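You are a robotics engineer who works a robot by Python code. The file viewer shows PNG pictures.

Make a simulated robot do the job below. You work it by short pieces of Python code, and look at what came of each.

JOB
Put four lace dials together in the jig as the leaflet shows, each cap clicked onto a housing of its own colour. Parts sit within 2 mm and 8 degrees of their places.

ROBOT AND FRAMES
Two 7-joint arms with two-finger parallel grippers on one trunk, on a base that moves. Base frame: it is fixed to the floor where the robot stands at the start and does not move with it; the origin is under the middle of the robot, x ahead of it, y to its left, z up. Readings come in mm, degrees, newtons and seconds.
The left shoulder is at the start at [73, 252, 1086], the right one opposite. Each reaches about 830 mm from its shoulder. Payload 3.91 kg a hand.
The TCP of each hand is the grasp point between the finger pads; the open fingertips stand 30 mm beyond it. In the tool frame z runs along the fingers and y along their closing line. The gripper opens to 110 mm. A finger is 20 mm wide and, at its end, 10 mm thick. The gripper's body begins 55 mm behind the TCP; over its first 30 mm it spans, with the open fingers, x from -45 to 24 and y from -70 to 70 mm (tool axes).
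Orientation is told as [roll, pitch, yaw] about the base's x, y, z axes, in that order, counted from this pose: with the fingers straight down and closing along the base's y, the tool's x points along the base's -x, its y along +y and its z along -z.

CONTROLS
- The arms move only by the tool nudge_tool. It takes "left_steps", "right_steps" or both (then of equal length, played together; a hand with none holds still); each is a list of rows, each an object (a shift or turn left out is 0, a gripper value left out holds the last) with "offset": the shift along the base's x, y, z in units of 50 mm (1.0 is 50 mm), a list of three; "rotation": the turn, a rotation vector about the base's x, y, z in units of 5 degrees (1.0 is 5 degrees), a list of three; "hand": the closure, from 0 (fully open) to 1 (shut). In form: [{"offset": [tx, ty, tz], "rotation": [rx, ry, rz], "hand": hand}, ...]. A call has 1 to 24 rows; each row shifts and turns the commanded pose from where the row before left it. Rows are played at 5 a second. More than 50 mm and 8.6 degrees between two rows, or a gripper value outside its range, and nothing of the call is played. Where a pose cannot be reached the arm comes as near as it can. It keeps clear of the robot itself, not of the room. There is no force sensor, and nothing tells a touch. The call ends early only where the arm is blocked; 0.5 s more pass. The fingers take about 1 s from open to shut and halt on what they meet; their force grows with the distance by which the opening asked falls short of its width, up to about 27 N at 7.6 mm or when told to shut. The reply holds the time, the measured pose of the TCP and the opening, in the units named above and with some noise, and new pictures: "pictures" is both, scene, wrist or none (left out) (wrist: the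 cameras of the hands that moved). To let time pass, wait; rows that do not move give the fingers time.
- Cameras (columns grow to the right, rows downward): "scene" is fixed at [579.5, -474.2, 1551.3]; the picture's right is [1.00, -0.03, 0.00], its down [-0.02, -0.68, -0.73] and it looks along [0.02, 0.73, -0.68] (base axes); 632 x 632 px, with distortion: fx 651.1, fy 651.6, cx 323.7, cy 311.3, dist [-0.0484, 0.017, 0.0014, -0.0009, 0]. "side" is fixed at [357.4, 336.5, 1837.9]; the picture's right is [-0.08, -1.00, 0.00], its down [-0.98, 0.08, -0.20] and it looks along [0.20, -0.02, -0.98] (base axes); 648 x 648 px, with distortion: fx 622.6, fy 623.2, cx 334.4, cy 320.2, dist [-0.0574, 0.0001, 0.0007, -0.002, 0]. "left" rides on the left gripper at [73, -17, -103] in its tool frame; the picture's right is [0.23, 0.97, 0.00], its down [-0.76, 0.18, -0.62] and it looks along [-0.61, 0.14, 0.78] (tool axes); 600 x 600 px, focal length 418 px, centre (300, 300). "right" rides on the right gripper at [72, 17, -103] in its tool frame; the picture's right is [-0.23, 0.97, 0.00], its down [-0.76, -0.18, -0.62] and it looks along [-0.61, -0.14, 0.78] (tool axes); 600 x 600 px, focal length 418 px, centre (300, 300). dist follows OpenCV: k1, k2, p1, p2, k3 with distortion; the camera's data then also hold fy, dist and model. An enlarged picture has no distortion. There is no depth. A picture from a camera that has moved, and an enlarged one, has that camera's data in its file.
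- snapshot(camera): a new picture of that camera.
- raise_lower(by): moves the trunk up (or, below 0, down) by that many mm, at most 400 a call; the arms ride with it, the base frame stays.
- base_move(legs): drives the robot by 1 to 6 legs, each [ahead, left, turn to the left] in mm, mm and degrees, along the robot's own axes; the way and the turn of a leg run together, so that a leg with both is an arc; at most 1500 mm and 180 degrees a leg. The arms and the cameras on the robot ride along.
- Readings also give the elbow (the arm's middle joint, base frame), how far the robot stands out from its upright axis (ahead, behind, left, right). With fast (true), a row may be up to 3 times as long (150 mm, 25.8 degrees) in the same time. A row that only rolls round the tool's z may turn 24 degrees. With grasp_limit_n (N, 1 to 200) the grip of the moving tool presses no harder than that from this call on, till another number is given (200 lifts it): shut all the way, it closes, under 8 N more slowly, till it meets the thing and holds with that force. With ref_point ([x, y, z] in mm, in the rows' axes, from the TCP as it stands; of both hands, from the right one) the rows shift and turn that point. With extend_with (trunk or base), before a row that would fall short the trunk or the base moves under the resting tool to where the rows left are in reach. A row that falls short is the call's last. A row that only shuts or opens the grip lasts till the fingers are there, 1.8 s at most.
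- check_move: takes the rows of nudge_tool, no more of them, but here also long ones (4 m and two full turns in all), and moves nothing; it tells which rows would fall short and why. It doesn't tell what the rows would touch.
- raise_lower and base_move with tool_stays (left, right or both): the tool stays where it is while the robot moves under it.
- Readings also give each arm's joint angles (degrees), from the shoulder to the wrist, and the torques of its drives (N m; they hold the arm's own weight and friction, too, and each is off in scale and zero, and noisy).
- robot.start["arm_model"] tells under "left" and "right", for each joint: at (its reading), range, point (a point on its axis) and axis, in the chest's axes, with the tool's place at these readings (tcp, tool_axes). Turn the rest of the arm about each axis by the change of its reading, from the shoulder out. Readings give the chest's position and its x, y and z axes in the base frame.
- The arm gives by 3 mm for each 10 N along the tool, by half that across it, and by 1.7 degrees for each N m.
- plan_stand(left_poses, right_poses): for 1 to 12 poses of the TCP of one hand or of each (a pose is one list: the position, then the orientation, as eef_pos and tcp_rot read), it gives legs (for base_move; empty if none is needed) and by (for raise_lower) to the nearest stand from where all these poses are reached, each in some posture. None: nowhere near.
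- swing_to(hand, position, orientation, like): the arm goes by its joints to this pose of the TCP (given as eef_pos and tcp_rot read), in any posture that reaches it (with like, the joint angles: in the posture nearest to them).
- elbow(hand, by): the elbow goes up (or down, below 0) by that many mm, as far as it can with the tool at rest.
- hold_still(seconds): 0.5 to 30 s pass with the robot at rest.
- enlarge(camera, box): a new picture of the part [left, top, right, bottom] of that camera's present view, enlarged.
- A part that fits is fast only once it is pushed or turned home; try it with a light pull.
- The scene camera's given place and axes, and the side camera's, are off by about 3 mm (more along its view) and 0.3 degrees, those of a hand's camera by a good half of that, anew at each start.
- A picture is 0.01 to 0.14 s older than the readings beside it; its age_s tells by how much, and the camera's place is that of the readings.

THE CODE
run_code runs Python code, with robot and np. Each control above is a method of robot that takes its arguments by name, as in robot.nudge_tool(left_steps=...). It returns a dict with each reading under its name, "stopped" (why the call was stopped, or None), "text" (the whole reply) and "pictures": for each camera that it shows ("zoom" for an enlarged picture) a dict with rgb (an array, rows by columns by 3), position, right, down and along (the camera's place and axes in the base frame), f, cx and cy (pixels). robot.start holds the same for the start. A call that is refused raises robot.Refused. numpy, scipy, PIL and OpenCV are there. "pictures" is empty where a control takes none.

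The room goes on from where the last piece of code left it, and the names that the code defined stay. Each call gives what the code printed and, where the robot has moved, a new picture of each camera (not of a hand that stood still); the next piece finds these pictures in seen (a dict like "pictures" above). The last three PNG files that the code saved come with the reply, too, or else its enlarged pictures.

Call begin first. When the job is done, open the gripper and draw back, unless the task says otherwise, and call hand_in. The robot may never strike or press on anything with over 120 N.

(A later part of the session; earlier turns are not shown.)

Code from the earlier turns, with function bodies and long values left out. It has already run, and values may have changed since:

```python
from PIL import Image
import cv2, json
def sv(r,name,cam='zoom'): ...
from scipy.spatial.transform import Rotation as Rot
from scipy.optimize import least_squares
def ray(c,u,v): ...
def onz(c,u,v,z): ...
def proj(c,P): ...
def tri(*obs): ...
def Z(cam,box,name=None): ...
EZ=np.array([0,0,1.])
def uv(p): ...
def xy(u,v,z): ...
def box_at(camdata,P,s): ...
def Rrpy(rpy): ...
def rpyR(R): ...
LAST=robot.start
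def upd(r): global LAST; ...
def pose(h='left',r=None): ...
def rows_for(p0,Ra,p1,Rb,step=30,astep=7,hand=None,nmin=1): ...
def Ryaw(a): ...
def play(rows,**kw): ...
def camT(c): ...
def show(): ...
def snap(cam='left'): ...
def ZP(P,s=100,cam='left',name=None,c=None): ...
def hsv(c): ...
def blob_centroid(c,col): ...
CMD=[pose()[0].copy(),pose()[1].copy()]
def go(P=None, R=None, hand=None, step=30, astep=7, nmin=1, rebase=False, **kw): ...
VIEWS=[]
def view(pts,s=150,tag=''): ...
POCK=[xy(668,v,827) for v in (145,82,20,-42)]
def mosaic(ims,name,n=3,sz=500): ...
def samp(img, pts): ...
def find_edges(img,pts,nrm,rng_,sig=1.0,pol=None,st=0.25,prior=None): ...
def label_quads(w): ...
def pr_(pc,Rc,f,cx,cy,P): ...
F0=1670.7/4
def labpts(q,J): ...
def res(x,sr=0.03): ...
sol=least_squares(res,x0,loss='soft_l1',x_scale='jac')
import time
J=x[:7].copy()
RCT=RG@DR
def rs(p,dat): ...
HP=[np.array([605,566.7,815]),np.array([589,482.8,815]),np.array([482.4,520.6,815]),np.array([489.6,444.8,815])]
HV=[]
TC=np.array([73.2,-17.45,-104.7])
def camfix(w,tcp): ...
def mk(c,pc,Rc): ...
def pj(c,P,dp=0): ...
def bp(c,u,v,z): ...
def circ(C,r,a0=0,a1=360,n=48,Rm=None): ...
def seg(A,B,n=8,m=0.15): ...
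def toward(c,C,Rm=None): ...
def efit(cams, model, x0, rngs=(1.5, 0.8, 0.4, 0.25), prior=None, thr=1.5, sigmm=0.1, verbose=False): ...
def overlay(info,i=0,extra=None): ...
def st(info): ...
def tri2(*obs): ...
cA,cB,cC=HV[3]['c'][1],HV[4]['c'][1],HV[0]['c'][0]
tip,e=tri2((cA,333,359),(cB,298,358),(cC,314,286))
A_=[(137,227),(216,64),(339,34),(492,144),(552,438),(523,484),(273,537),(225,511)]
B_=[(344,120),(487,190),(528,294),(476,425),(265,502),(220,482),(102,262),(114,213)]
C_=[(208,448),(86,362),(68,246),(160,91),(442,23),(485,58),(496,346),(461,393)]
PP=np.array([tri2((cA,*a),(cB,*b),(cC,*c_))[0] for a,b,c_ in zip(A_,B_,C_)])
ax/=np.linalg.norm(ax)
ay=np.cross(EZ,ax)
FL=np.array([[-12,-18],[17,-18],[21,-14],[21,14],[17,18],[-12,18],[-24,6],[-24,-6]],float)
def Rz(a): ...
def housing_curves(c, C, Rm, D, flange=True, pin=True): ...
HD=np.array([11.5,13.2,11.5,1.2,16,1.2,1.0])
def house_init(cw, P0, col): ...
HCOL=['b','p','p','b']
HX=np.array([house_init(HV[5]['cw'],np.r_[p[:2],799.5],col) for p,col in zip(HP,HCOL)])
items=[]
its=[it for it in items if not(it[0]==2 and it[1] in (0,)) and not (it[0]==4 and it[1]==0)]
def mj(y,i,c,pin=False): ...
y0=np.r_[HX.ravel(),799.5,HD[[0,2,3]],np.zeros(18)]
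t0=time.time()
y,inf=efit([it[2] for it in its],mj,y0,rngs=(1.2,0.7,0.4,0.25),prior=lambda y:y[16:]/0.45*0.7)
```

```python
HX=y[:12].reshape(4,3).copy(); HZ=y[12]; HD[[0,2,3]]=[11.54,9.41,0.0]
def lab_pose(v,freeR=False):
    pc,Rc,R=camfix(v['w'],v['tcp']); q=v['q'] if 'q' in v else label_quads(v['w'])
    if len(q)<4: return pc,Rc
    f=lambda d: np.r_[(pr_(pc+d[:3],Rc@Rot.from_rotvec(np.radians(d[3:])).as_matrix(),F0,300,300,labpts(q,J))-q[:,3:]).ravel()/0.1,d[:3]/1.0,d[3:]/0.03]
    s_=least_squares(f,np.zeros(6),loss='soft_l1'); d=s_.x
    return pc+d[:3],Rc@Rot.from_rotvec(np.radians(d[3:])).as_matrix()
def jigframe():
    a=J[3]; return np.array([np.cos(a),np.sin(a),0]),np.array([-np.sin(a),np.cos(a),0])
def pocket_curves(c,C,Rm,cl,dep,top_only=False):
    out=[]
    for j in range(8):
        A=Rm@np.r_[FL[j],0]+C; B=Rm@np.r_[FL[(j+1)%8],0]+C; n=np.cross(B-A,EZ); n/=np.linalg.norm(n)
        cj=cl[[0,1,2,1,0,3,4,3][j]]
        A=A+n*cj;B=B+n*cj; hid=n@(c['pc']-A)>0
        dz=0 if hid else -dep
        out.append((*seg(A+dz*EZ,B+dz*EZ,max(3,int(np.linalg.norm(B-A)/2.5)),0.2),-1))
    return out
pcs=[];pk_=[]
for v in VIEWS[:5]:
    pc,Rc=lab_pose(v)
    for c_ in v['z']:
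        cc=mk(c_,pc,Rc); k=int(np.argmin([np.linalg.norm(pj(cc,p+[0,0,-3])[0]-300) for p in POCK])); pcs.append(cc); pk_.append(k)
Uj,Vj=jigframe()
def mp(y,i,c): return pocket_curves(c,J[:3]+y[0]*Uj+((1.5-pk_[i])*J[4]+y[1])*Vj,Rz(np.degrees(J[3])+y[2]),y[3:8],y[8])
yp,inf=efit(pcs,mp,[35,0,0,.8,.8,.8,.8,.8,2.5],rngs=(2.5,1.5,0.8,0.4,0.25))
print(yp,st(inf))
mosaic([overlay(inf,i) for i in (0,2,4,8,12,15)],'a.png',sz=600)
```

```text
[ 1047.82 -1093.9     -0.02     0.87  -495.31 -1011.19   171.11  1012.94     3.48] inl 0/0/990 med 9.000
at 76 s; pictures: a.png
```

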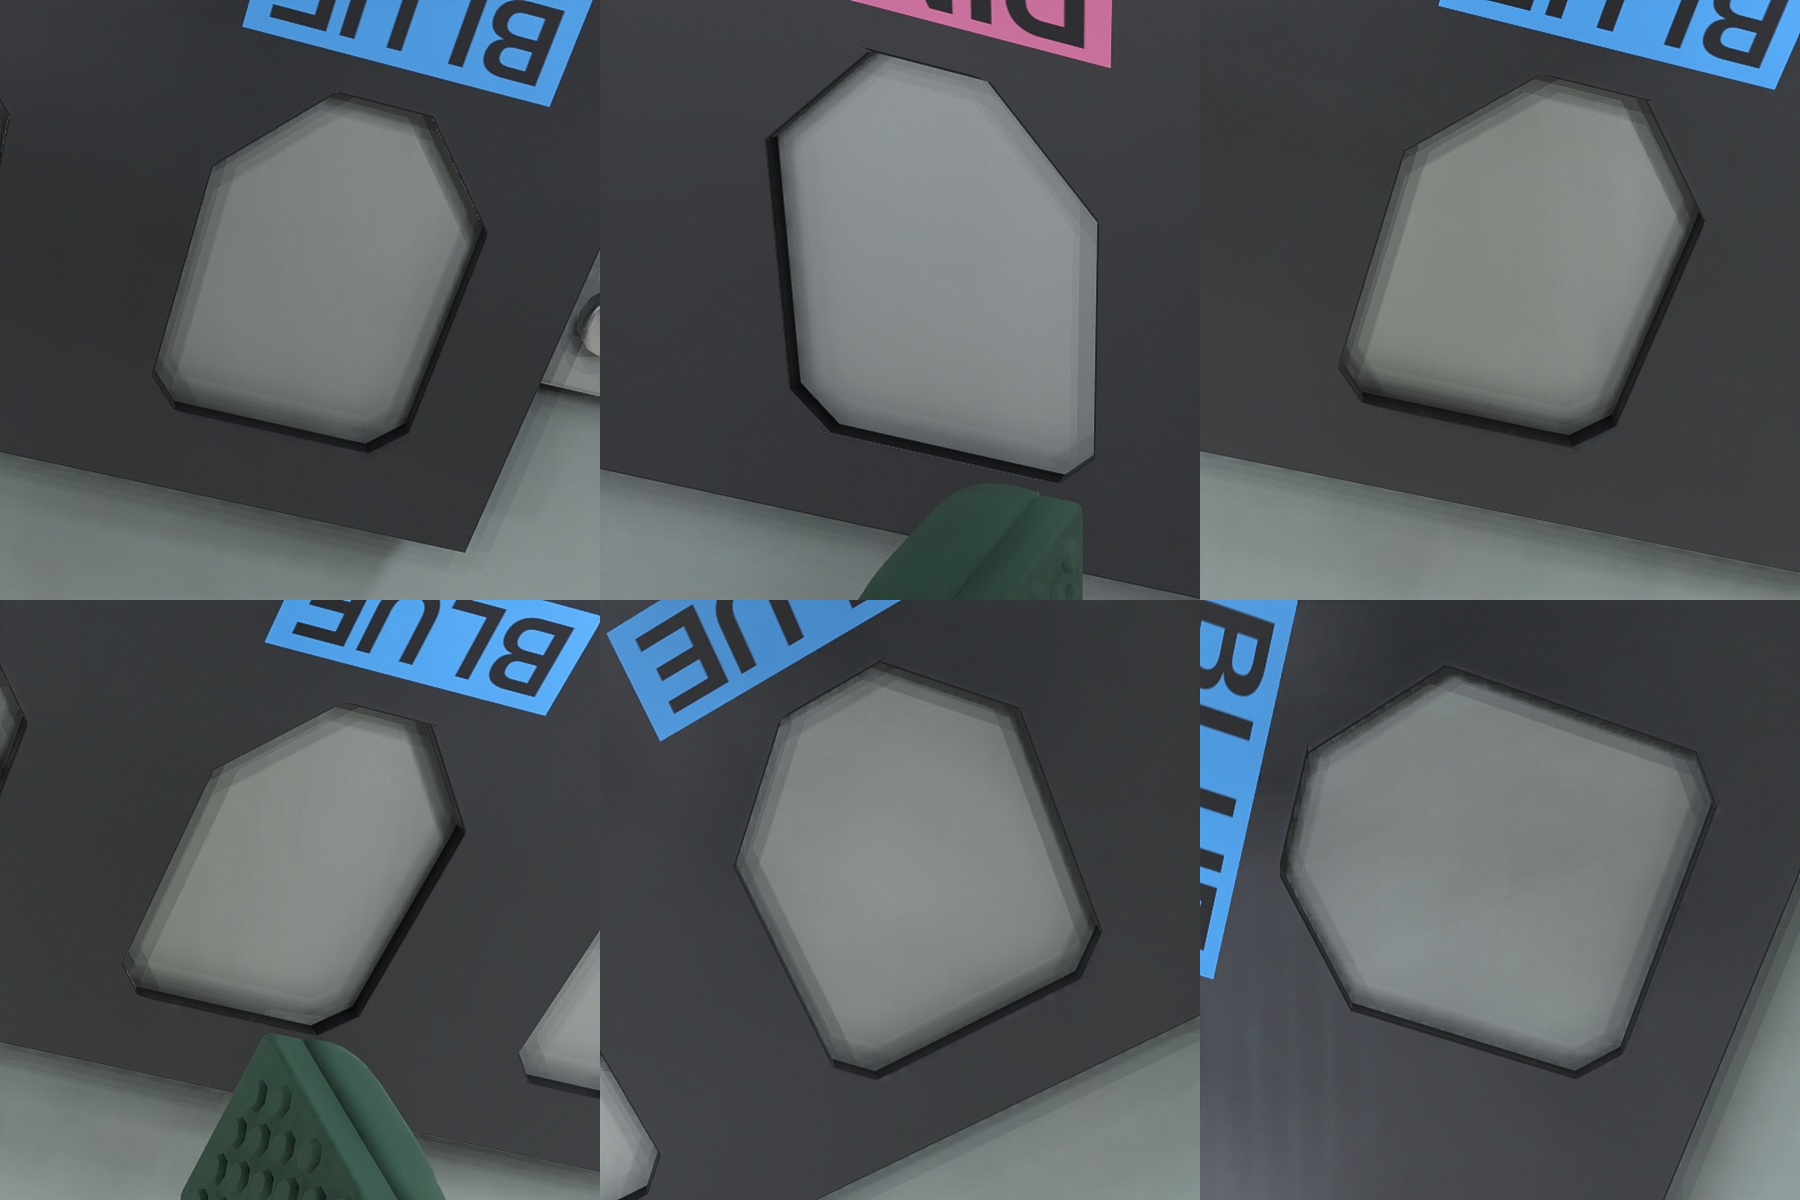

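```python
for p in [(263,48),(387,80),(497,221),(495,460),(461,482),(229,432),(190,388),(165,139)]:
    q=bp(pcs[2],*p,J[2])-J[:3]; print(q@Uj,q@Vj+0.5*J[4])
def mp(y,i,c): return pocket_curves(c,J[:3]+y[0]*Uj+((1.5-pk_[i])*J[4]+y[1])*Vj,Rz(np.degrees(J[3])+y[2]),np.ones(5)*y[3],y[4])
yp,inf=efit(pcs,mp,[35,0,0,.8,2.5],rngs=(2,1.2,0.6,0.3),thr=2.5)
print(yp,st(inf))
mosaic([overlay(inf,i) for i in (2,4,12,15)],'a.png',n=2,sz=600)
```

```text
11.105769678604139 -7.134654135382782
11.11105775660814 6.3931864365963875
23.535138762634816 18.832590845548545
53.47345148949355 19.04416740132329
57.559824036307596 14.737728007660017
57.83919342495071 -14.407678943565209
53.10362901999922 -18.765877185947886
23.56604255665865 -18.85698850130734
[36.14  0.   -0.01  0.85  3.43] inl 805/928/990 med 0.032
at 76 s; pictures: a.png
```

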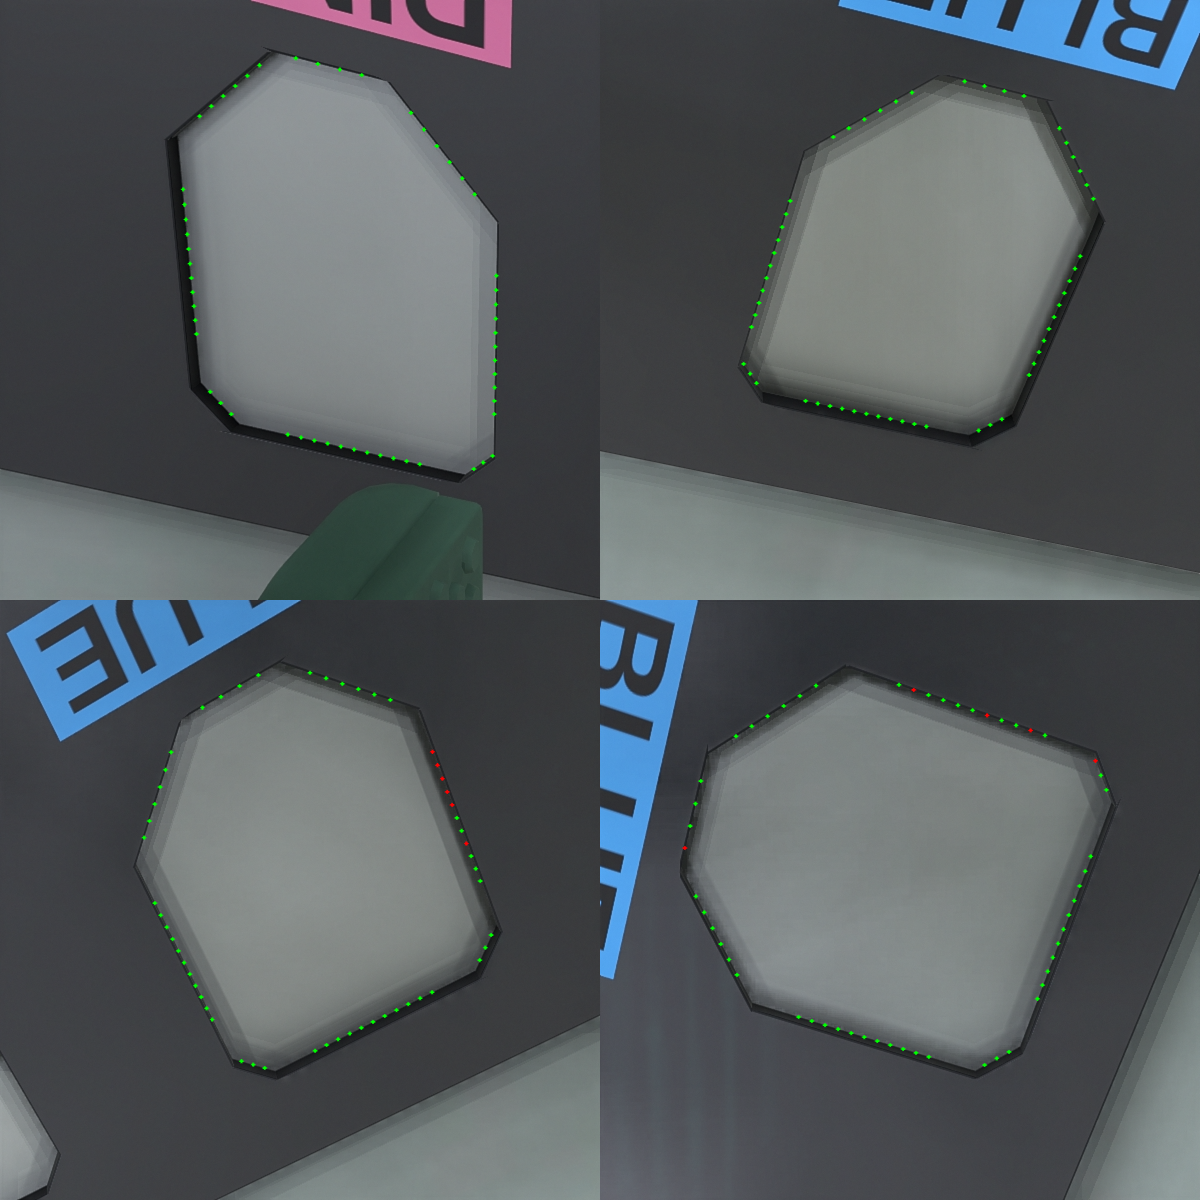

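```python
def res2(z):
    xx=x_all.copy(); xx[[0,1,2,3,5,6,7,8,9,10,11]]=z[:11]; xx[4]=64; xx[12]=-104.7; xx[13:]=z[11:]; return res(xx)
x_all=sol.x.copy()
VV=[v for v in VIEWS if len(v['q'])>=8]
s2=least_squares(res2,np.r_[x_all[[0,1,2,3,5,6,7,8,9,10,11]],x_all[13:]],loss='soft_l1',x_scale='jac'); z=s2.x
print(z[:11],np.degrees(z[3]))
J=np.r_[z[:4],64,z[4:6]]; Uj,Vj=jigframe(); JA=np.degrees(J[3])
PK=[J[:3]+36.0*Uj+(1.5-k)*64*Vj for k in range(4)]; print(PK)
def toolpose_lab():
    v=dict(w=snap(),tcp=pose()); pc,Rc=lab_pose(v); R=Rc@RCT.T
    return pc-R@TC,R
go(PK[1]+[0,0,60],Ryaw(JA),hand=0.68); upd(robot.hold_still(seconds=0.5))
p0,R=toolpose_lab(); print('true-cmd',p0-CMD[0],rpyR(R)); c0=CMD[0].copy()
for d in [(.5,0,0)]*4+[(0,.5,0)]*4+[(0,0,-1)]*4+[(-.5,0,0)]*4+[(0,-.5,0)]*4+[(0,0,-2)]*3+[(0,0,2)]*3:
    go(CMD[0]+d); pa,R=toolpose_lab(); upd(robot.hold_still(seconds=0.5)); p,R=toolpose_lab(); print(CMD[0]-c0,p-p0,'err',p-CMD[0],'settle',p-pa,rpyR(R))
```

```text
[587.06 237.76 819.13   0.3    6.6   20.11   0.39   0.05   0.15  72.76 -17.85] 16.918804478938355
[array([593.57, 340.08, 819.13]), array([612.19, 278.85, 819.13]), array([630.82, 217.63, 819.13]), array([649.44, 156.4 , 819.13])]
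true-cmd [ 1.79 -0.19  1.78] [ 0.24 -0.26 17.08]
[0.5 0.  0. ] [-0.42 -0.31 -0.1 ] err [ 0.88 -0.5   1.67] settle [-0.42 -0.35 -0.25] [ 0.24 -0.26 17.09]
[1. 0. 0.] [ 0.48  0.72 -1.1 ] err [1.27 0.54 0.67] settle [-0.1 -0.1  0. ] [ 0.28 -0.25 17.18]
[1.5 0.  0. ] [ 0.49  0.72 -1.  ] err [0.78 0.54 0.78] settle [0.05 0.   0.05] [ 0.28 -0.26 17.18]
[2. 0. 0.] [ 1.15  0.93 -1.09] err [0.94 0.75 0.68] settle [-0.05 -0.11 -0.06] [ 0.24 -0.28 17.25]
[2.  0.5 0. ] [ 1.77  0.74 -0.47] err [1.56 0.05 1.3 ] settle [0.05 0.12 0.11] [ 0.24 -0.31 17.25]
[2. 1. 0.] [ 1.72  0.73 -0.53] err [ 1.51 -0.45  1.25] settle [-0.06 -0.   -0.06] [ 0.23 -0.3  17.25]
[2.  1.5 0. ] [ 1.37  2.24 -0.97] err [1.17 0.56 0.8 ] settle [0.01 0.05 0.1 ] [ 0.3  -0.3  17.16]
[2. 2. 0.] [ 1.55  2.05 -0.79] err [ 1.35 -0.13  0.99] settle [ 0.08 -0.19  0.18] [ 0.3  -0.29 17.17]
[ 2.  2. -1.] [ 1.51  1.84 -2.16] err [ 1.31 -0.35  0.62] settle [-0.    0.06  0.  ] [ 0.3  -0.31 17.24]
[ 2.  2. -2.] [ 1.01  1.98 -3.73] err [ 0.8  -0.21  0.04] settle [-0.    0.01  0.  ] [ 0.33 -0.27 17.1 ]
[ 2.  2. -3.] [ 1.6   2.15 -3.86] err [ 1.39 -0.03  0.91] settle [ 0.03 -0.01  0.14] [ 0.18 -0.2  17.15]
[ 2.  2. -4.] [ 1.55  2.35 -4.73] err [1.34 0.17 1.05] settle [0.   0.01 0.  ] [ 0.29 -0.29 17.21]
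[ 1.5  2.  -4. ] [ 1.61  2.35 -4.72] err [1.91 0.17 1.05] settle [0.05 0.   0.  ] [ 0.28 -0.3  17.21]
[ 1.  2. -4.] [-0.13  2.5  -4.65] err [0.67 0.32 1.12] settle [-0.53  0.49 -0.07] [ 0.27 -0.41 17.17]
[ 0.5  2.  -4. ] [-0.08  2.5  -4.71] err [1.21 0.31 1.07] settle [-0.01 -0.05 -0.05] [ 0.27 -0.4  17.18]
[ 0.  2. -4.] [-0.25  2.7  -5.23] err [1.54 0.52 0.54] settle [0.05 0.16 0.05] [ 0.26 -0.29 17.25]
[ 0.   1.5 -4. ] [-0.26  2.7  -5.29] err [1.53 1.02 0.49] settle [-0.05 -0.05 -0.05] [ 0.26 -0.28 17.26]
[ 0.  1. -4.] [-0.19  1.23 -5.15] err [1.61 0.04 0.62] settle [-0.04 -0.07 -0.  ] [ 0.24 -0.35 17.22]
[ 0.   0.5 -4. ] [-0.14  1.23 -5.15] err [1.66 0.55 0.63] settle [ 0. -0.  0.] [ 0.24 -0.35 17.22]
[ 0.  0. -4.] [-0.91  0.32 -5.28] err [0.88 0.13 0.49] settle [ 0.01 -0.07 -0.  ] [ 0.31 -0.27 17.21]
[ 0.  0. -6.] [-0.82  0.81 -7.14] err [0.98 0.62 0.64] settle [-0.1  -0.01 -0.1 ] [ 0.3  -0.19 17.15]
[ 0.  0. -8.] [-0.23  1.01 -8.37] err [1.57 0.82 1.41] settle [ 0.   -0.01 -0.  ] [ 0.18 -0.25 17.13]
[  0.   0. -10.] [ -0.52   0.33 -11.04] err [1.27 0.15 0.74] settle [ 0.   -0.06  0.1 ] [ 0.24 -0.28 17.16]
[ 0.  0. -8.] [-0.53  0.47 -9.49] err [1.26 0.28 0.28] settle [0.01 0.06 0.01] [ 0.31 -0.26 17.21]
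[ 0.  0. -6.] [-0.9   0.84 -7.24] err [0.89 0.66 0.54] settle [-0.05 -0.15  0.1 ] [ 0.26 -0.28 17.23]
[ 0.  0. -4.] [-0.32  0.99 -5.01] err [1.48 0.81 0.76] settle [0.01 0.1  0.01] [ 0.27 -0.31 17.2 ]
at 103 s; pictures: scene, left, side
```

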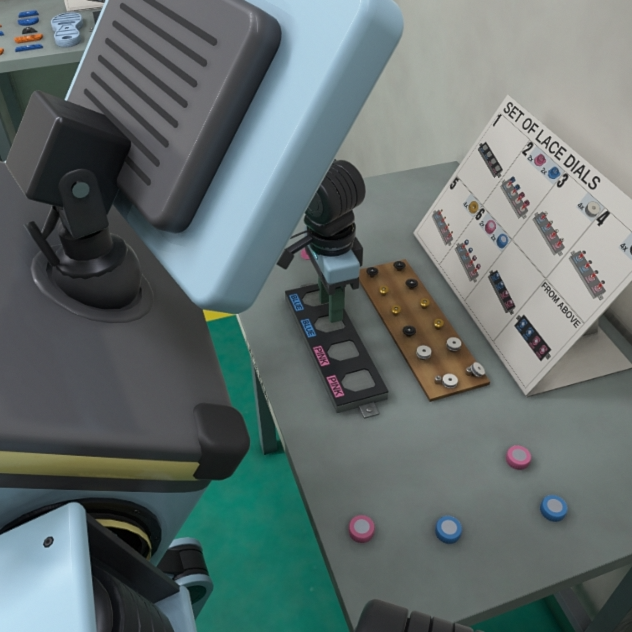

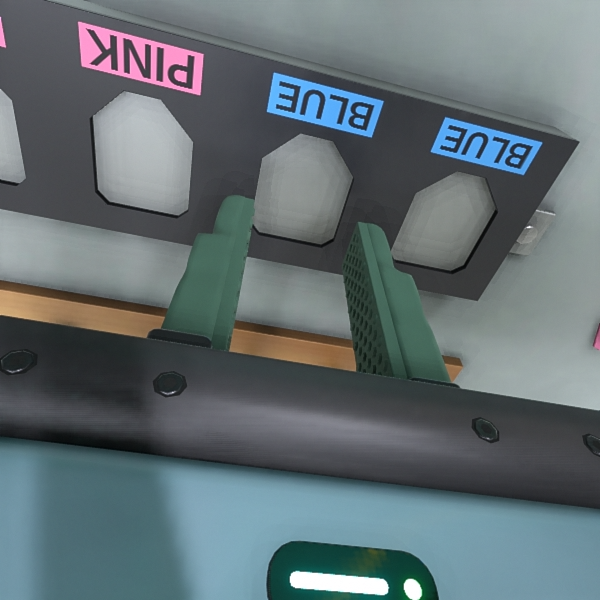

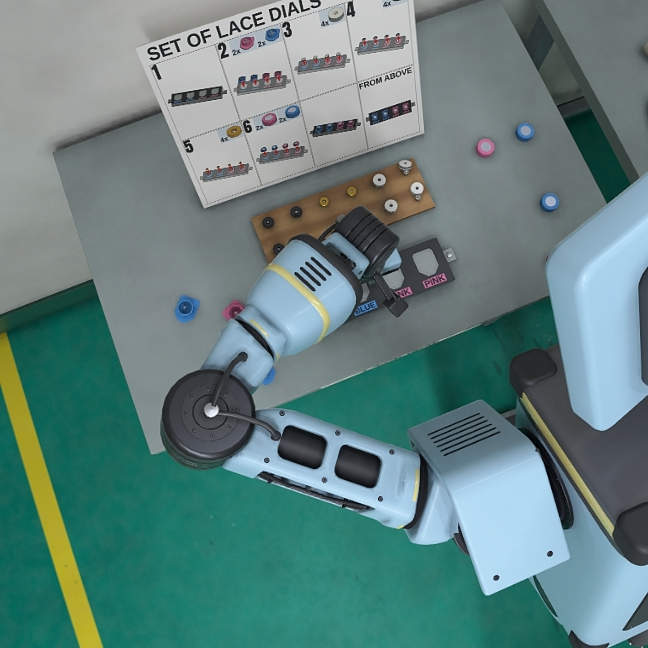

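```python
CMD[0]=CMD[0]+np.array([1.25,0.3,0.8]); CMD[1]=Rrpy([0.27,-0.29,JA+0.27])
HZ=801.2
def grip(w): return float(np.clip(1-w/110.5,0,1))
def look(P,s=130,lab=False,settle=True):
    if settle: upd(robot.hold_still(seconds=0.5))
    w=snap(); tcp=pose(); pc,Rc,R=camfix(w,tcp)
    if lab:
        v=dict(w=w,tcp=tcp); v['q']=label_quads(w); pc,Rc=lab_pose(v); R=Rc@RCT.T
    cw=mk(w,pc,Rc); u,v_=pj(cw,P)[0]
    l=int(np.clip(round(u-s/2),0,600-s)); t=int(np.clip(round(v_-s/2),0,600-s))
    c=mk(Z('left',[l,t,l+s,t+s]),pc,Rc); c['w']=cw; c['R']=R; c['tool']=pc-R@TC; c['nlab']=len(v['q'])//4 if lab else 0
    return c
def fit_housing(c,C0,yaw0,rngs=(2,1.2,0.6,0.3),free_tilt=False,pin=False):
    if free_tilt: m=lambda y,i,c:housing_curves(c,y[:3],Rot.from_euler('xyz',[y[4],y[5],0],degrees=True).as_matrix()@Rz(y[3]),HD,pin=pin); y0=np.r_[C0,yaw0,0,0]; pr=lambda y:np.r_[(y[2]-C0[2])/2,y[4:]/3]
    else: m=lambda y,i,c:housing_curves(c,y[:3],Rz(y[3]),HD,pin=pin); y0=np.r_[C0,yaw0]; pr=lambda y:np.r_[(y[2]-C0[2])/2]
    return efit([c],m,y0,rngs=rngs,prior=pr)
def sv(im,name='a.png'): Image.fromarray(im).save(name)
def approach_housing(k,dz=25):
    h=HX[k]; C=np.r_[h[:2],HZ]
    go(np.r_[CMD[0][:2],max(CMD[0][2],885)]); go(np.r_[h[:2],885],Ryaw(h[2]),hand=grip(42))
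    G=C+[0,0,HD[2]-5.2+30]
    go(G+[0,0,dz],step=15)
    c=look(C+[0,0,5],160); yy,inf=fit_housing(c,C,h[2])
    rel=yy[:3]-c['tool']; off=(C-rel)-CMD[0]
    print('housing',yy,st(inf),'tool yaw',rpyR(c['R']),'true-cmd',off)
    return G,off,inf
G,off,inf=approach_housing(3); sv(overlay(inf))
```

```text
housing [487.87 448.46 801.43  24.91] inl 104/104/103 med 0.016 tool yaw [-0.19  0.03 25.12] true-cmd [ 0.3   0.84 -0.28]
at 106 s; pictures: scene, left, side, a.png
```

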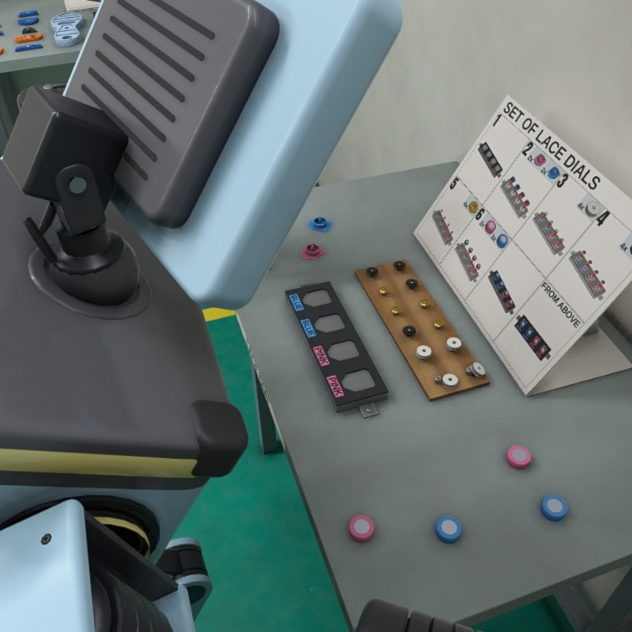

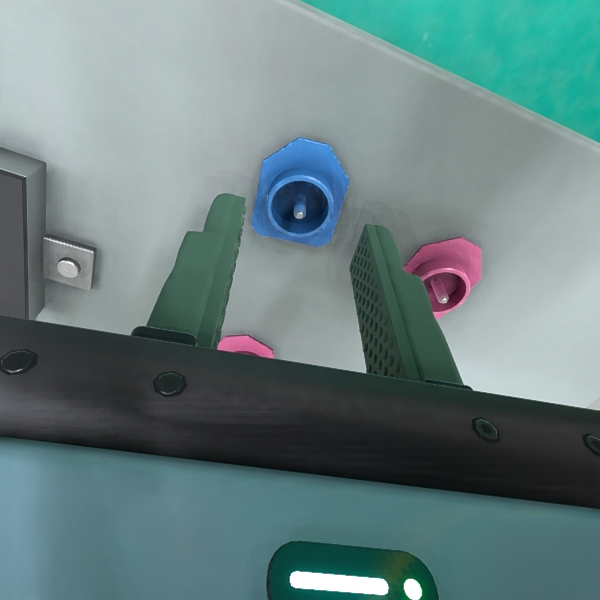

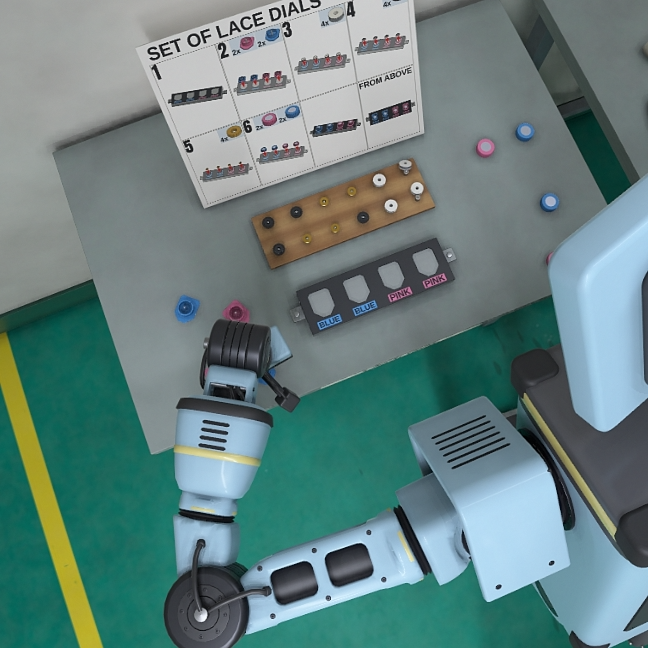

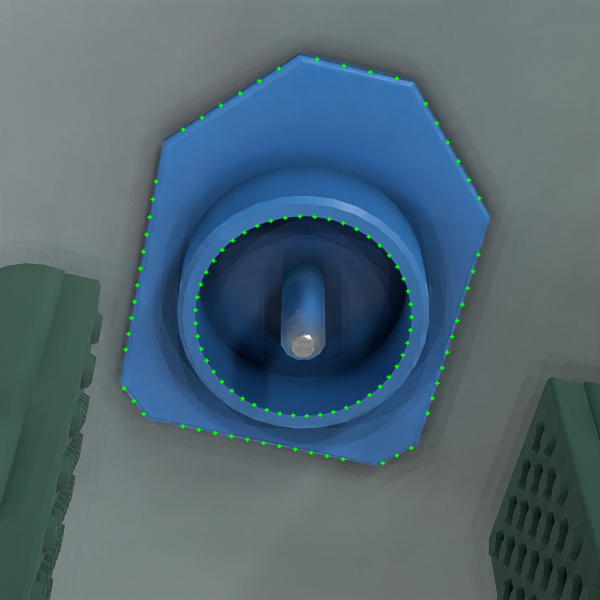

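```python
def grab_housing(k,G,off):
    h=HX[k]; C=np.r_[h[:2],HZ]
    go(G-off,step=8)
    c=look(C+[0,0,5],170); yy,inf=fit_housing(c,C,h[2]); e=yy[:3]+(G-C)-c['tool']
    print('at grip: to go',e,st(inf))
    if np.linalg.norm(e)>0.8 and np.linalg.norm(e)<4: go(CMD[0]+e)
    go(hand=1.0,grasp_limit_n=12); upd(robot.hold_still(seconds=0.5)); print('width',LAST['left_gripper_width'])
    go(CMD[0]+[0,0,10],step=5); go(np.r_[CMD[0][:2],880],step=15); print('width',LAST['left_gripper_width'])
    c=look(CMD[0]+[0,0,-30],180); C0=c['tool']+c['R']@np.array([0,0,30+HD[2]-5.2])
    yy,inf=fit_housing(c,C0,rpyR(c['R'])[2],free_tilt=True)
    Ct=c['R'].T@(yy[:3]-c['tool']); print('in hand',Ct,'yaw rel',yy[3]-rpyR(c['R'])[2],'tilt',yy[4:],st(inf))
    return Ct,yy[3]-rpyR(c['R'])[2],inf
Ct,dyaw,inf=grab_housing(3,G,off); sv(overlay(inf))
```

```text
at grip: to go [0.53 0.33 0.86] inl 104/104/103 med 0.019
width 26.2
width 26.2
in hand [ 1.03 -0.15 34.23] yaw rel -0.30882457991033263 tilt [-0.37  0.5 ] inl 66/74/103 med 0.017
at 113 s; pictures: scene, left, side, a.png
```

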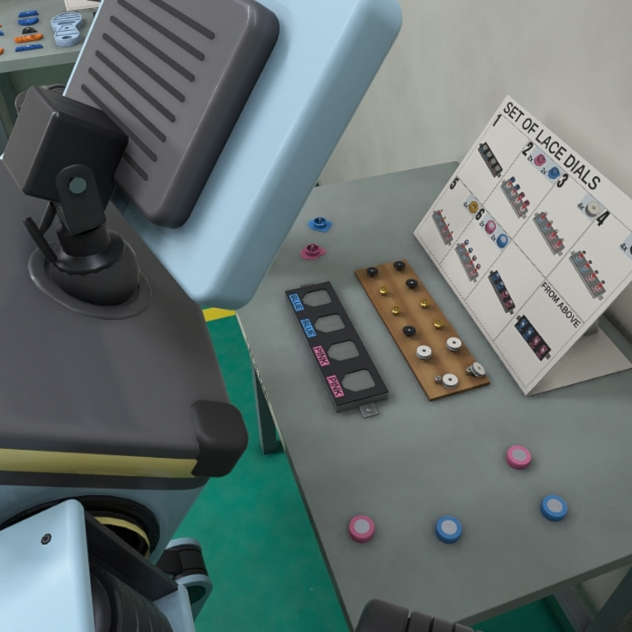

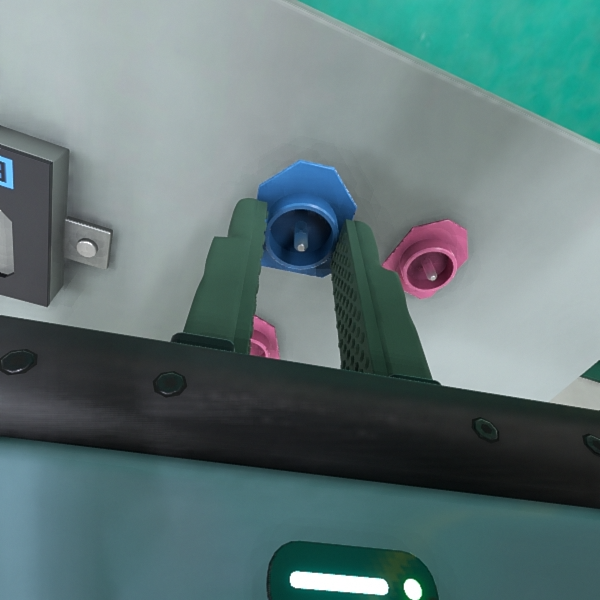

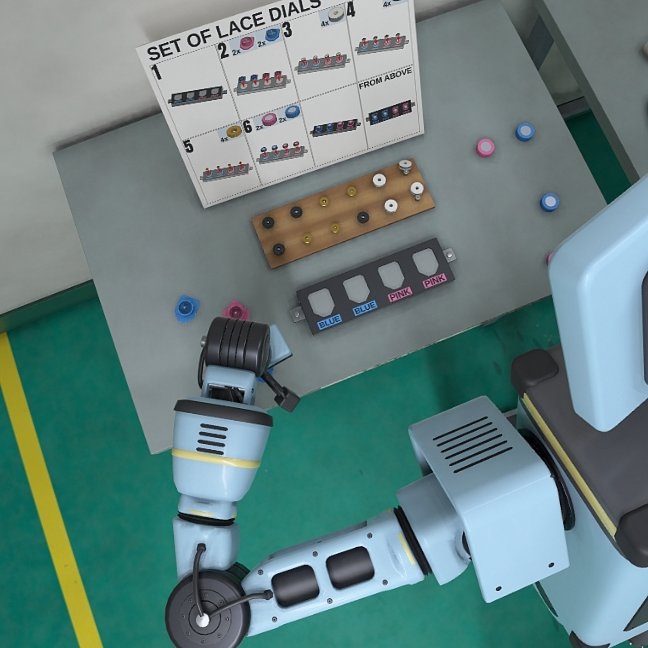

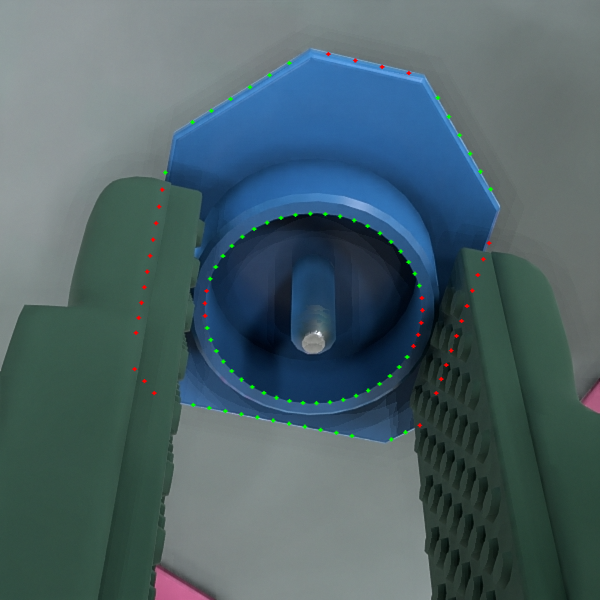

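```python
def jig_tool():
    upd(robot.hold_still(seconds=0.5))
    v=dict(w=snap(),tcp=pose()); v['q']=label_quads(v['w']); pc,Rc=lab_pose(v); R=Rc@RCT.T
    if len(v['q'])<4: print('NO LABELS')
    return pc-R@TC,R
def servo(target,Ct,Rdes=None,tol=0.3,ztol=0.6,n=6,meas=None,verbose=True):
    meas=meas or jig_tool
    for it in range(n):
        p,R=meas(); e=target-(p+R@Ct)
        if verbose: print('  err',e,'rpy',rpyR(R))
        da=0 if Rdes is None else np.degrees(np.linalg.norm(Rot.from_matrix(Rdes@R.T).as_rotvec()))
        if np.linalg.norm(e[:2])<tol and abs(e[2])<ztol and da<0.5: break
        if it==n-1: break
        if np.linalg.norm(e)>6: print('too far off'); break
        if da>0.35:
            Rn=Rdes@R.T@CMD[1]; e=target-(p+Rdes@Ct)
        else: Rn=CMD[1]
        go(CMD[0]+e*(1.0 if it==0 else 0.75),Rn)
    return e,R
def hover_housing(k,Ct,dyaw):
    Rd=Ryaw(JA-dyaw); T=PK[k]+[0,0,4.0]
    go(np.r_[(T-Rd@Ct)[:2],880],Rd,step=25); go(T-Rd@Ct+[0,0,4],step=8)
    servo(T,Ct,Rd,tol=0.35)
    c=look(T,190,lab=True); yy,inf=fit_housing(c,c['tool']+c['R']@Ct,rpyR(c['R'])[2]+dyaw)
    print('housing - pocket',yy[:3]-PK[k],yy[3]-JA,st(inf),c['nlab'])
    return overlay(inf,extra=np.concatenate([p[0] for p in pocket_curves(c,PK[k],Rz(JA),np.ones(5)*.8,0)]))
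sv(hover_housing(1,Ct,dyaw))
```

```text
NO LABELS
  err [ 0.9  -0.37 -2.47] rpy [ 0.1   0.06 17.5 ]
NO LABELS
  err [-1.08 -0.5  -1.06] rpy [-0.    0.14 17.53]
NO LABELS
  err [-0.06  0.76 -0.07] rpy [ 0.12  0.15 17.56]
NO LABELS
  err [ 0.14 -0.63 -0.67] rpy [-0.17 -0.41 17.01]
NO LABELS
  err [-0.25  0.67  0.91] rpy [ 0.05  0.01 17.04]
NO LABELS
  err [ 0.13  0.2  -0.38] rpy [ 0.08  0.04 17.13]
housing - pocket [-1.83 -1.33  6.18] 0.019113530841078585 inl 35/44/103 med 0.021 0
at 122 s; pictures: scene, left, side, a.png
```

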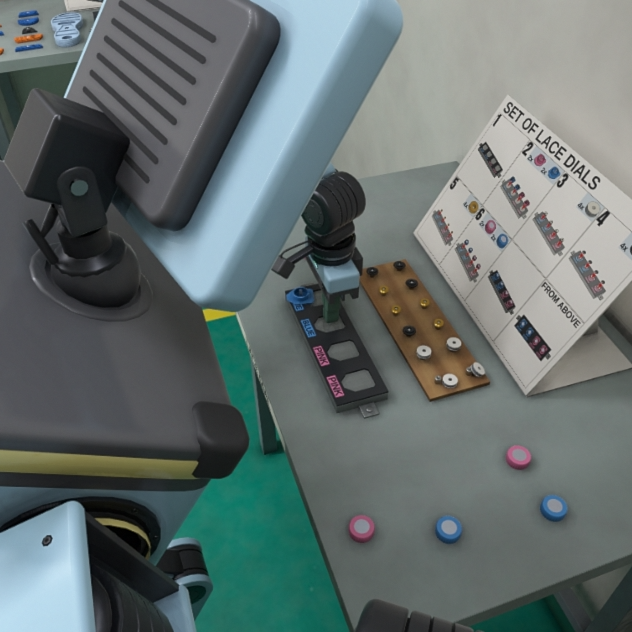

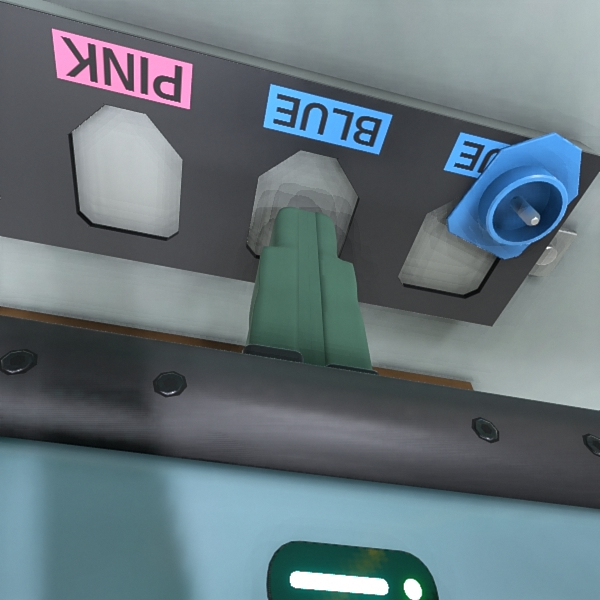

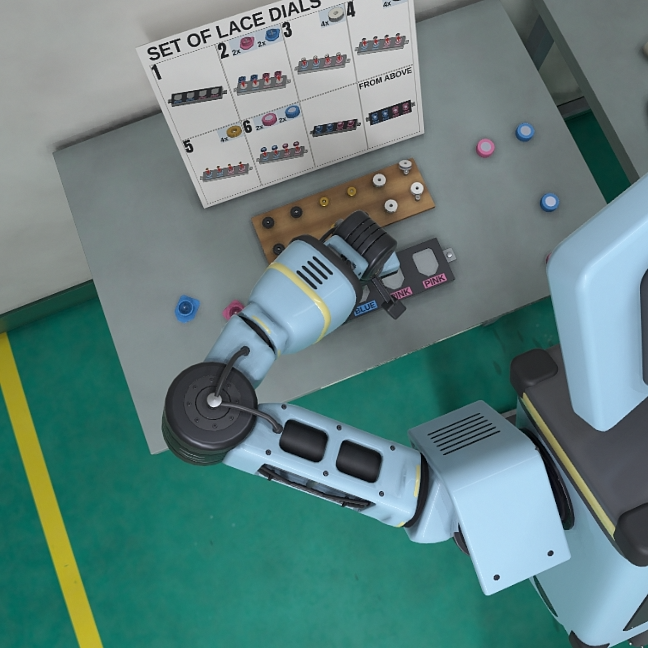

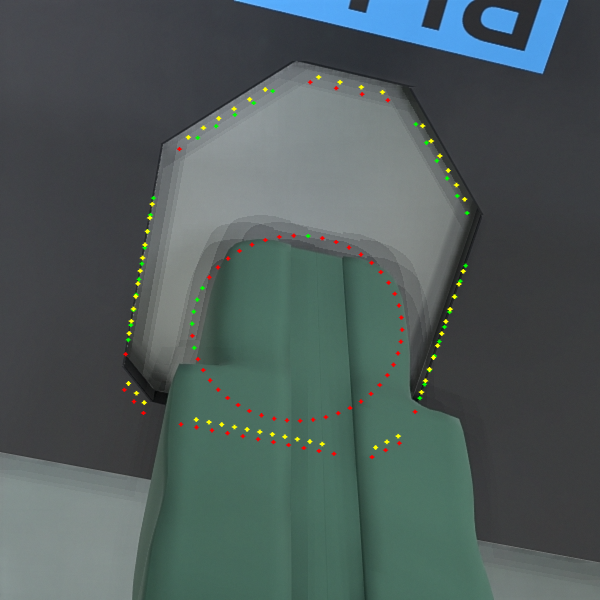

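```python
import inspect
def label_quads(w):
    H=hsv(w); out=[]; img=w['rgb'].astype(np.float32).sum(2)
    for col,m in [('p',(H[...,1]>60)&(H[...,0]>150)&(H[...,2]>140)),('b',(H[...,1]>100)&(H[...,0]>98)&(H[...,0]<115)&(H[...,2]>150))]:
        m=m.astype(np.uint8); m[385:]=0; m=cv2.morphologyEx(m,cv2.MORPH_CLOSE,np.ones((3,3),np.uint8))
        for k in cv2.findContours(m,cv2.RETR_EXTERNAL,cv2.CHAIN_APPROX_NONE)[0]:
            k=cv2.convexHull(k)
            if cv2.contourArea(k)<400 or k.min()<3 or k.max()>596: continue
            q=cv2.approxPolyDP(k,4,True)[:,0].astype(float)+0.5
            if len(q)!=4: continue
            W=np.array([uv(onz(w,*p,818)) for p in q]); d=W.max(0)-W.min(0)
            if not(11.5<d[0]<16 and 38<d[1]<43 and 622<W[:,0].mean()<640): continue
            bad=False
            for it in range(2):
                ls=[]
                for j in range(4):
                    a,b=q[j],q[(j+1)%4]; n=np.array([b[1]-a[1],a[0]-b[0]]); n/=np.linalg.norm(n)
                    if n@(a-q.mean(0))<0: n=-n
                    pts=a+np.linspace(.12,.88,25)[:,None]*(b-a)
                    e,s=find_edges(img,pts,np.tile(n,(25,1)),2.2 if it==0 else 1,0.6,pol=-1)
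                    if np.median(s)<=0: bad=True
                    e=e[s>0.3*np.median(s)] if np.median(s)>0 else pts
                    vx,vy,x0,y0=cv2.fitLine(e.astype(np.float32),cv2.DIST_HUBER,0.2,.001,.001)[:,0]
                    ls.append(np.array([vy,-vx,vx*y0-vy*x0],float))
                q=np.array([(lambda x:x[:2]/x[2])(np.cross(ls[j-1],ls[j])) for j in range(4)])
            if bad: continue
            W=np.array([uv(onz(w,*p,818)) for p in q]); m_=W.mean(0)
            idx=int(round((148-m_[1])/64))
            for p,ww in zip(q,W): out.append((idx,np.sign(ww[0]-m_[0]),np.sign(ww[1]-m_[1]),p[0],p[1]))
    return np.array(out)
print(LAST['text'])
go(CMD[0]+[0,0,35],step=15); go(xy(645,130,890),Ryaw(JA),hand=grip(42))
c=look(xy(642,152,823),200,lab=True); print(c['nlab'], c['tool']-CMD[0])
sv(c['rgb']); ZP(xy(642,152,823),104,'scene',name='b.png')
```

```text
clock: 121.8
left_eef_pos: [613.0, 278.7, 857.4]
left_tcp_rot: [0.1, 0.1, 17.0]
left_gripper_width: 0.0
left_joint angles: [-36.2, 127.3, 54.4, 122.8, 93.0, -68.7, 65.0]
left_joint torques: [12.07, 2.3, 6.39, -1.77, -0.08, 0.05, 0.17]
left_elbow: [399.0, 474.3, 1159.7]
right_eef_pos: [623.8, -387.5, 1049.4]
right_tcp_rot: [-0.1, 0.0, 17.1]
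right_gripper_width: 110.0
right_joint angles: [136.7, 96.7, -65.8, 142.4, -57.3, 114.7, -127.3]
right_joint torques: [4.36, -2.77, 3.44, -2.24, 0.02, 0.02, 0.01]
right_elbow: [508.6, -635.5, 1094.3]
trunk travel left (down, up): [-352.0, 163.0]
robot x, y, heading: [281.5, -87.6, 17.0]
stands out: [480.0, 306.0, 578.0, 656.0]
chest position: [330.7, -74.1, 1098.0]
chest axes: [[0.8221, 0.2535, -0.5099], [-0.2946, 0.9556, 0.0], [0.4872, 0.1502, 0.8603]]
1 [ 1.67 -0.19  0.8 ]
at 124 s; pictures: scene, left, side, a.png, b.png
```

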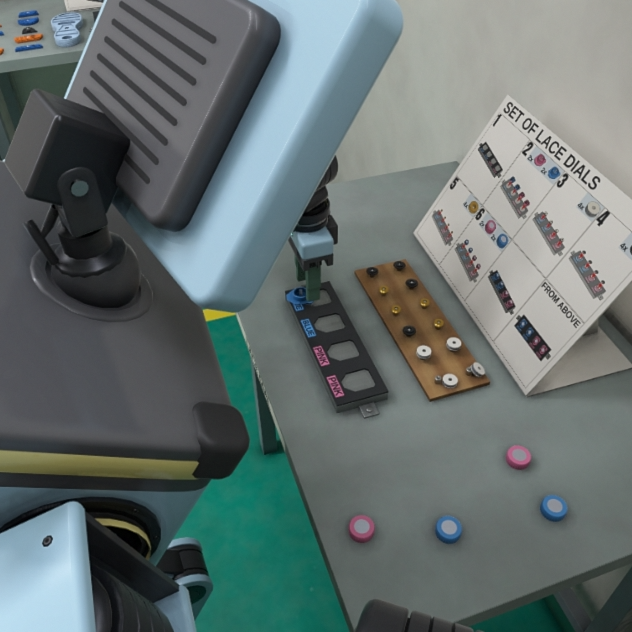

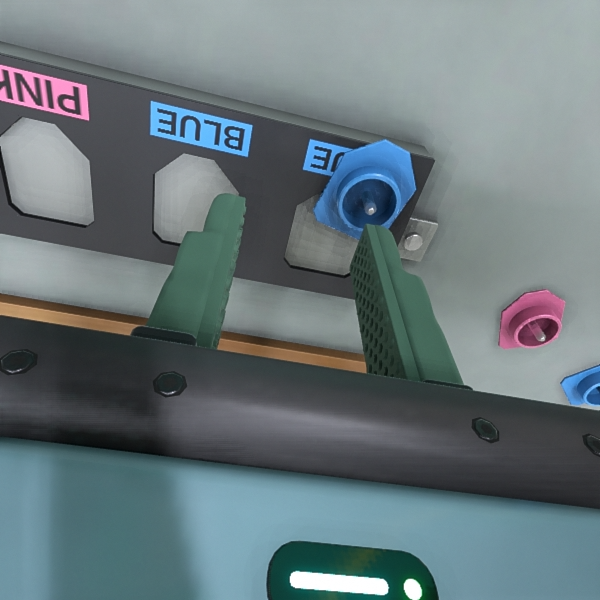

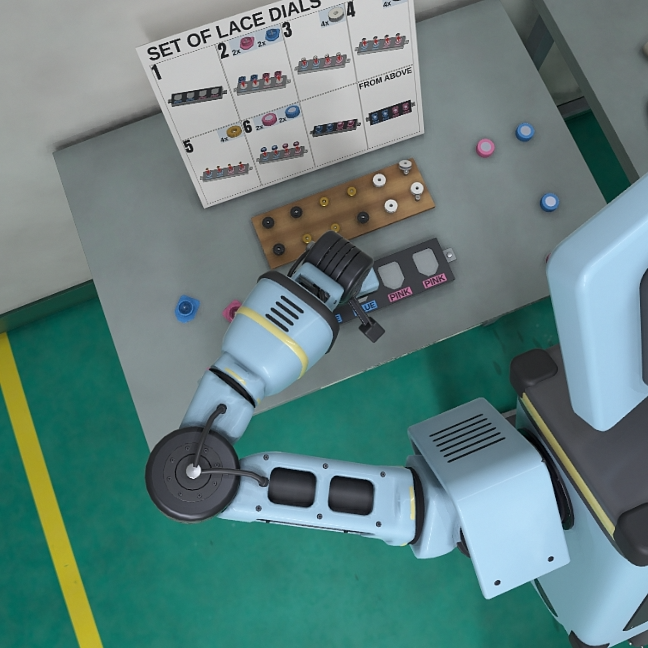

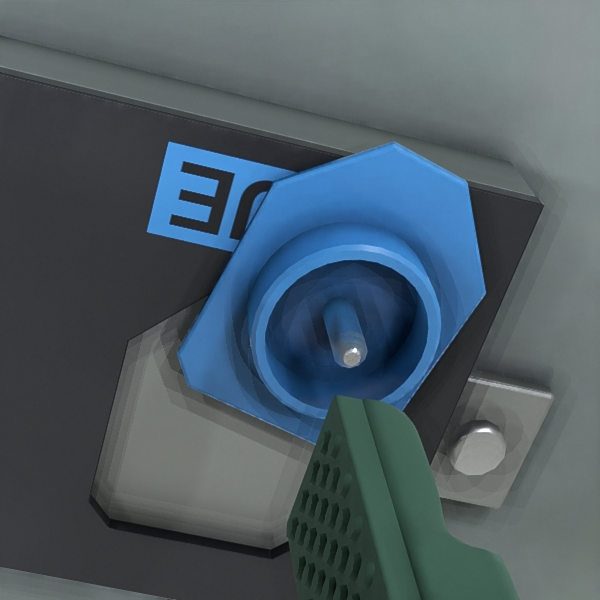

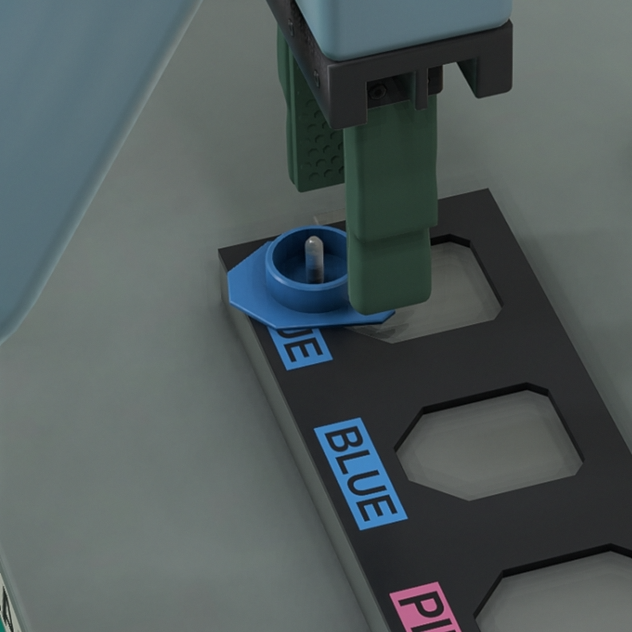

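```python
tipg=bp(c,351,357,835); print(tipg)
best=None
for a in (0,4,8,12):
    yy,inf=fit_housing(c,np.r_[tipg[:2],820.2],a,rngs=(3,2,1.2,0.6,0.3)); print(yy,st(inf))
    if best is None or inf['inl']>best[1]['inl']: best=(yy,inf)
yy,inf=best
C=yy[:3].copy(); yaw=yy[3]
G=C+[0,0,HD[2]-6.0+30]
go(G+[0,0,20],Ryaw(yaw),step=15)
c=look(C+[0,0,5],170); yy,inf=fit_housing(c,C,yaw); e=yy[:3]+(G-C)+[0,0,20]-c['tool']; print(e,st(inf))
go(CMD[0]+e+[0,0,-20],step=8)
c=look(C+[0,0,5],180); yy,inf=fit_housing(c,C,yaw); e=yy[:3]+(G-C)-c['tool']; print(e,st(inf))
sv(overlay(inf)); ZP(C,104,'scene',name='b.png')
```

```text
[567.16 342.98 835.  ]
[566.64 342.56 821.01   3.33] inl 86/92/103 med 0.025
[566.64 342.56 821.01   3.33] inl 86/92/103 med 0.025
[566.64 342.56 821.01   3.33] inl 86/92/103 med 0.025
[566.64 342.56 821.01   3.33] inl 86/92/103 med 0.025
[-0.39  0.11 -0.59] inl 93/101/103 med 0.017
[ 0.1  -1.14  0.29] inl 91/101/103 med 0.024
at 127 s; pictures: scene, left, side, a.png, b.png
```

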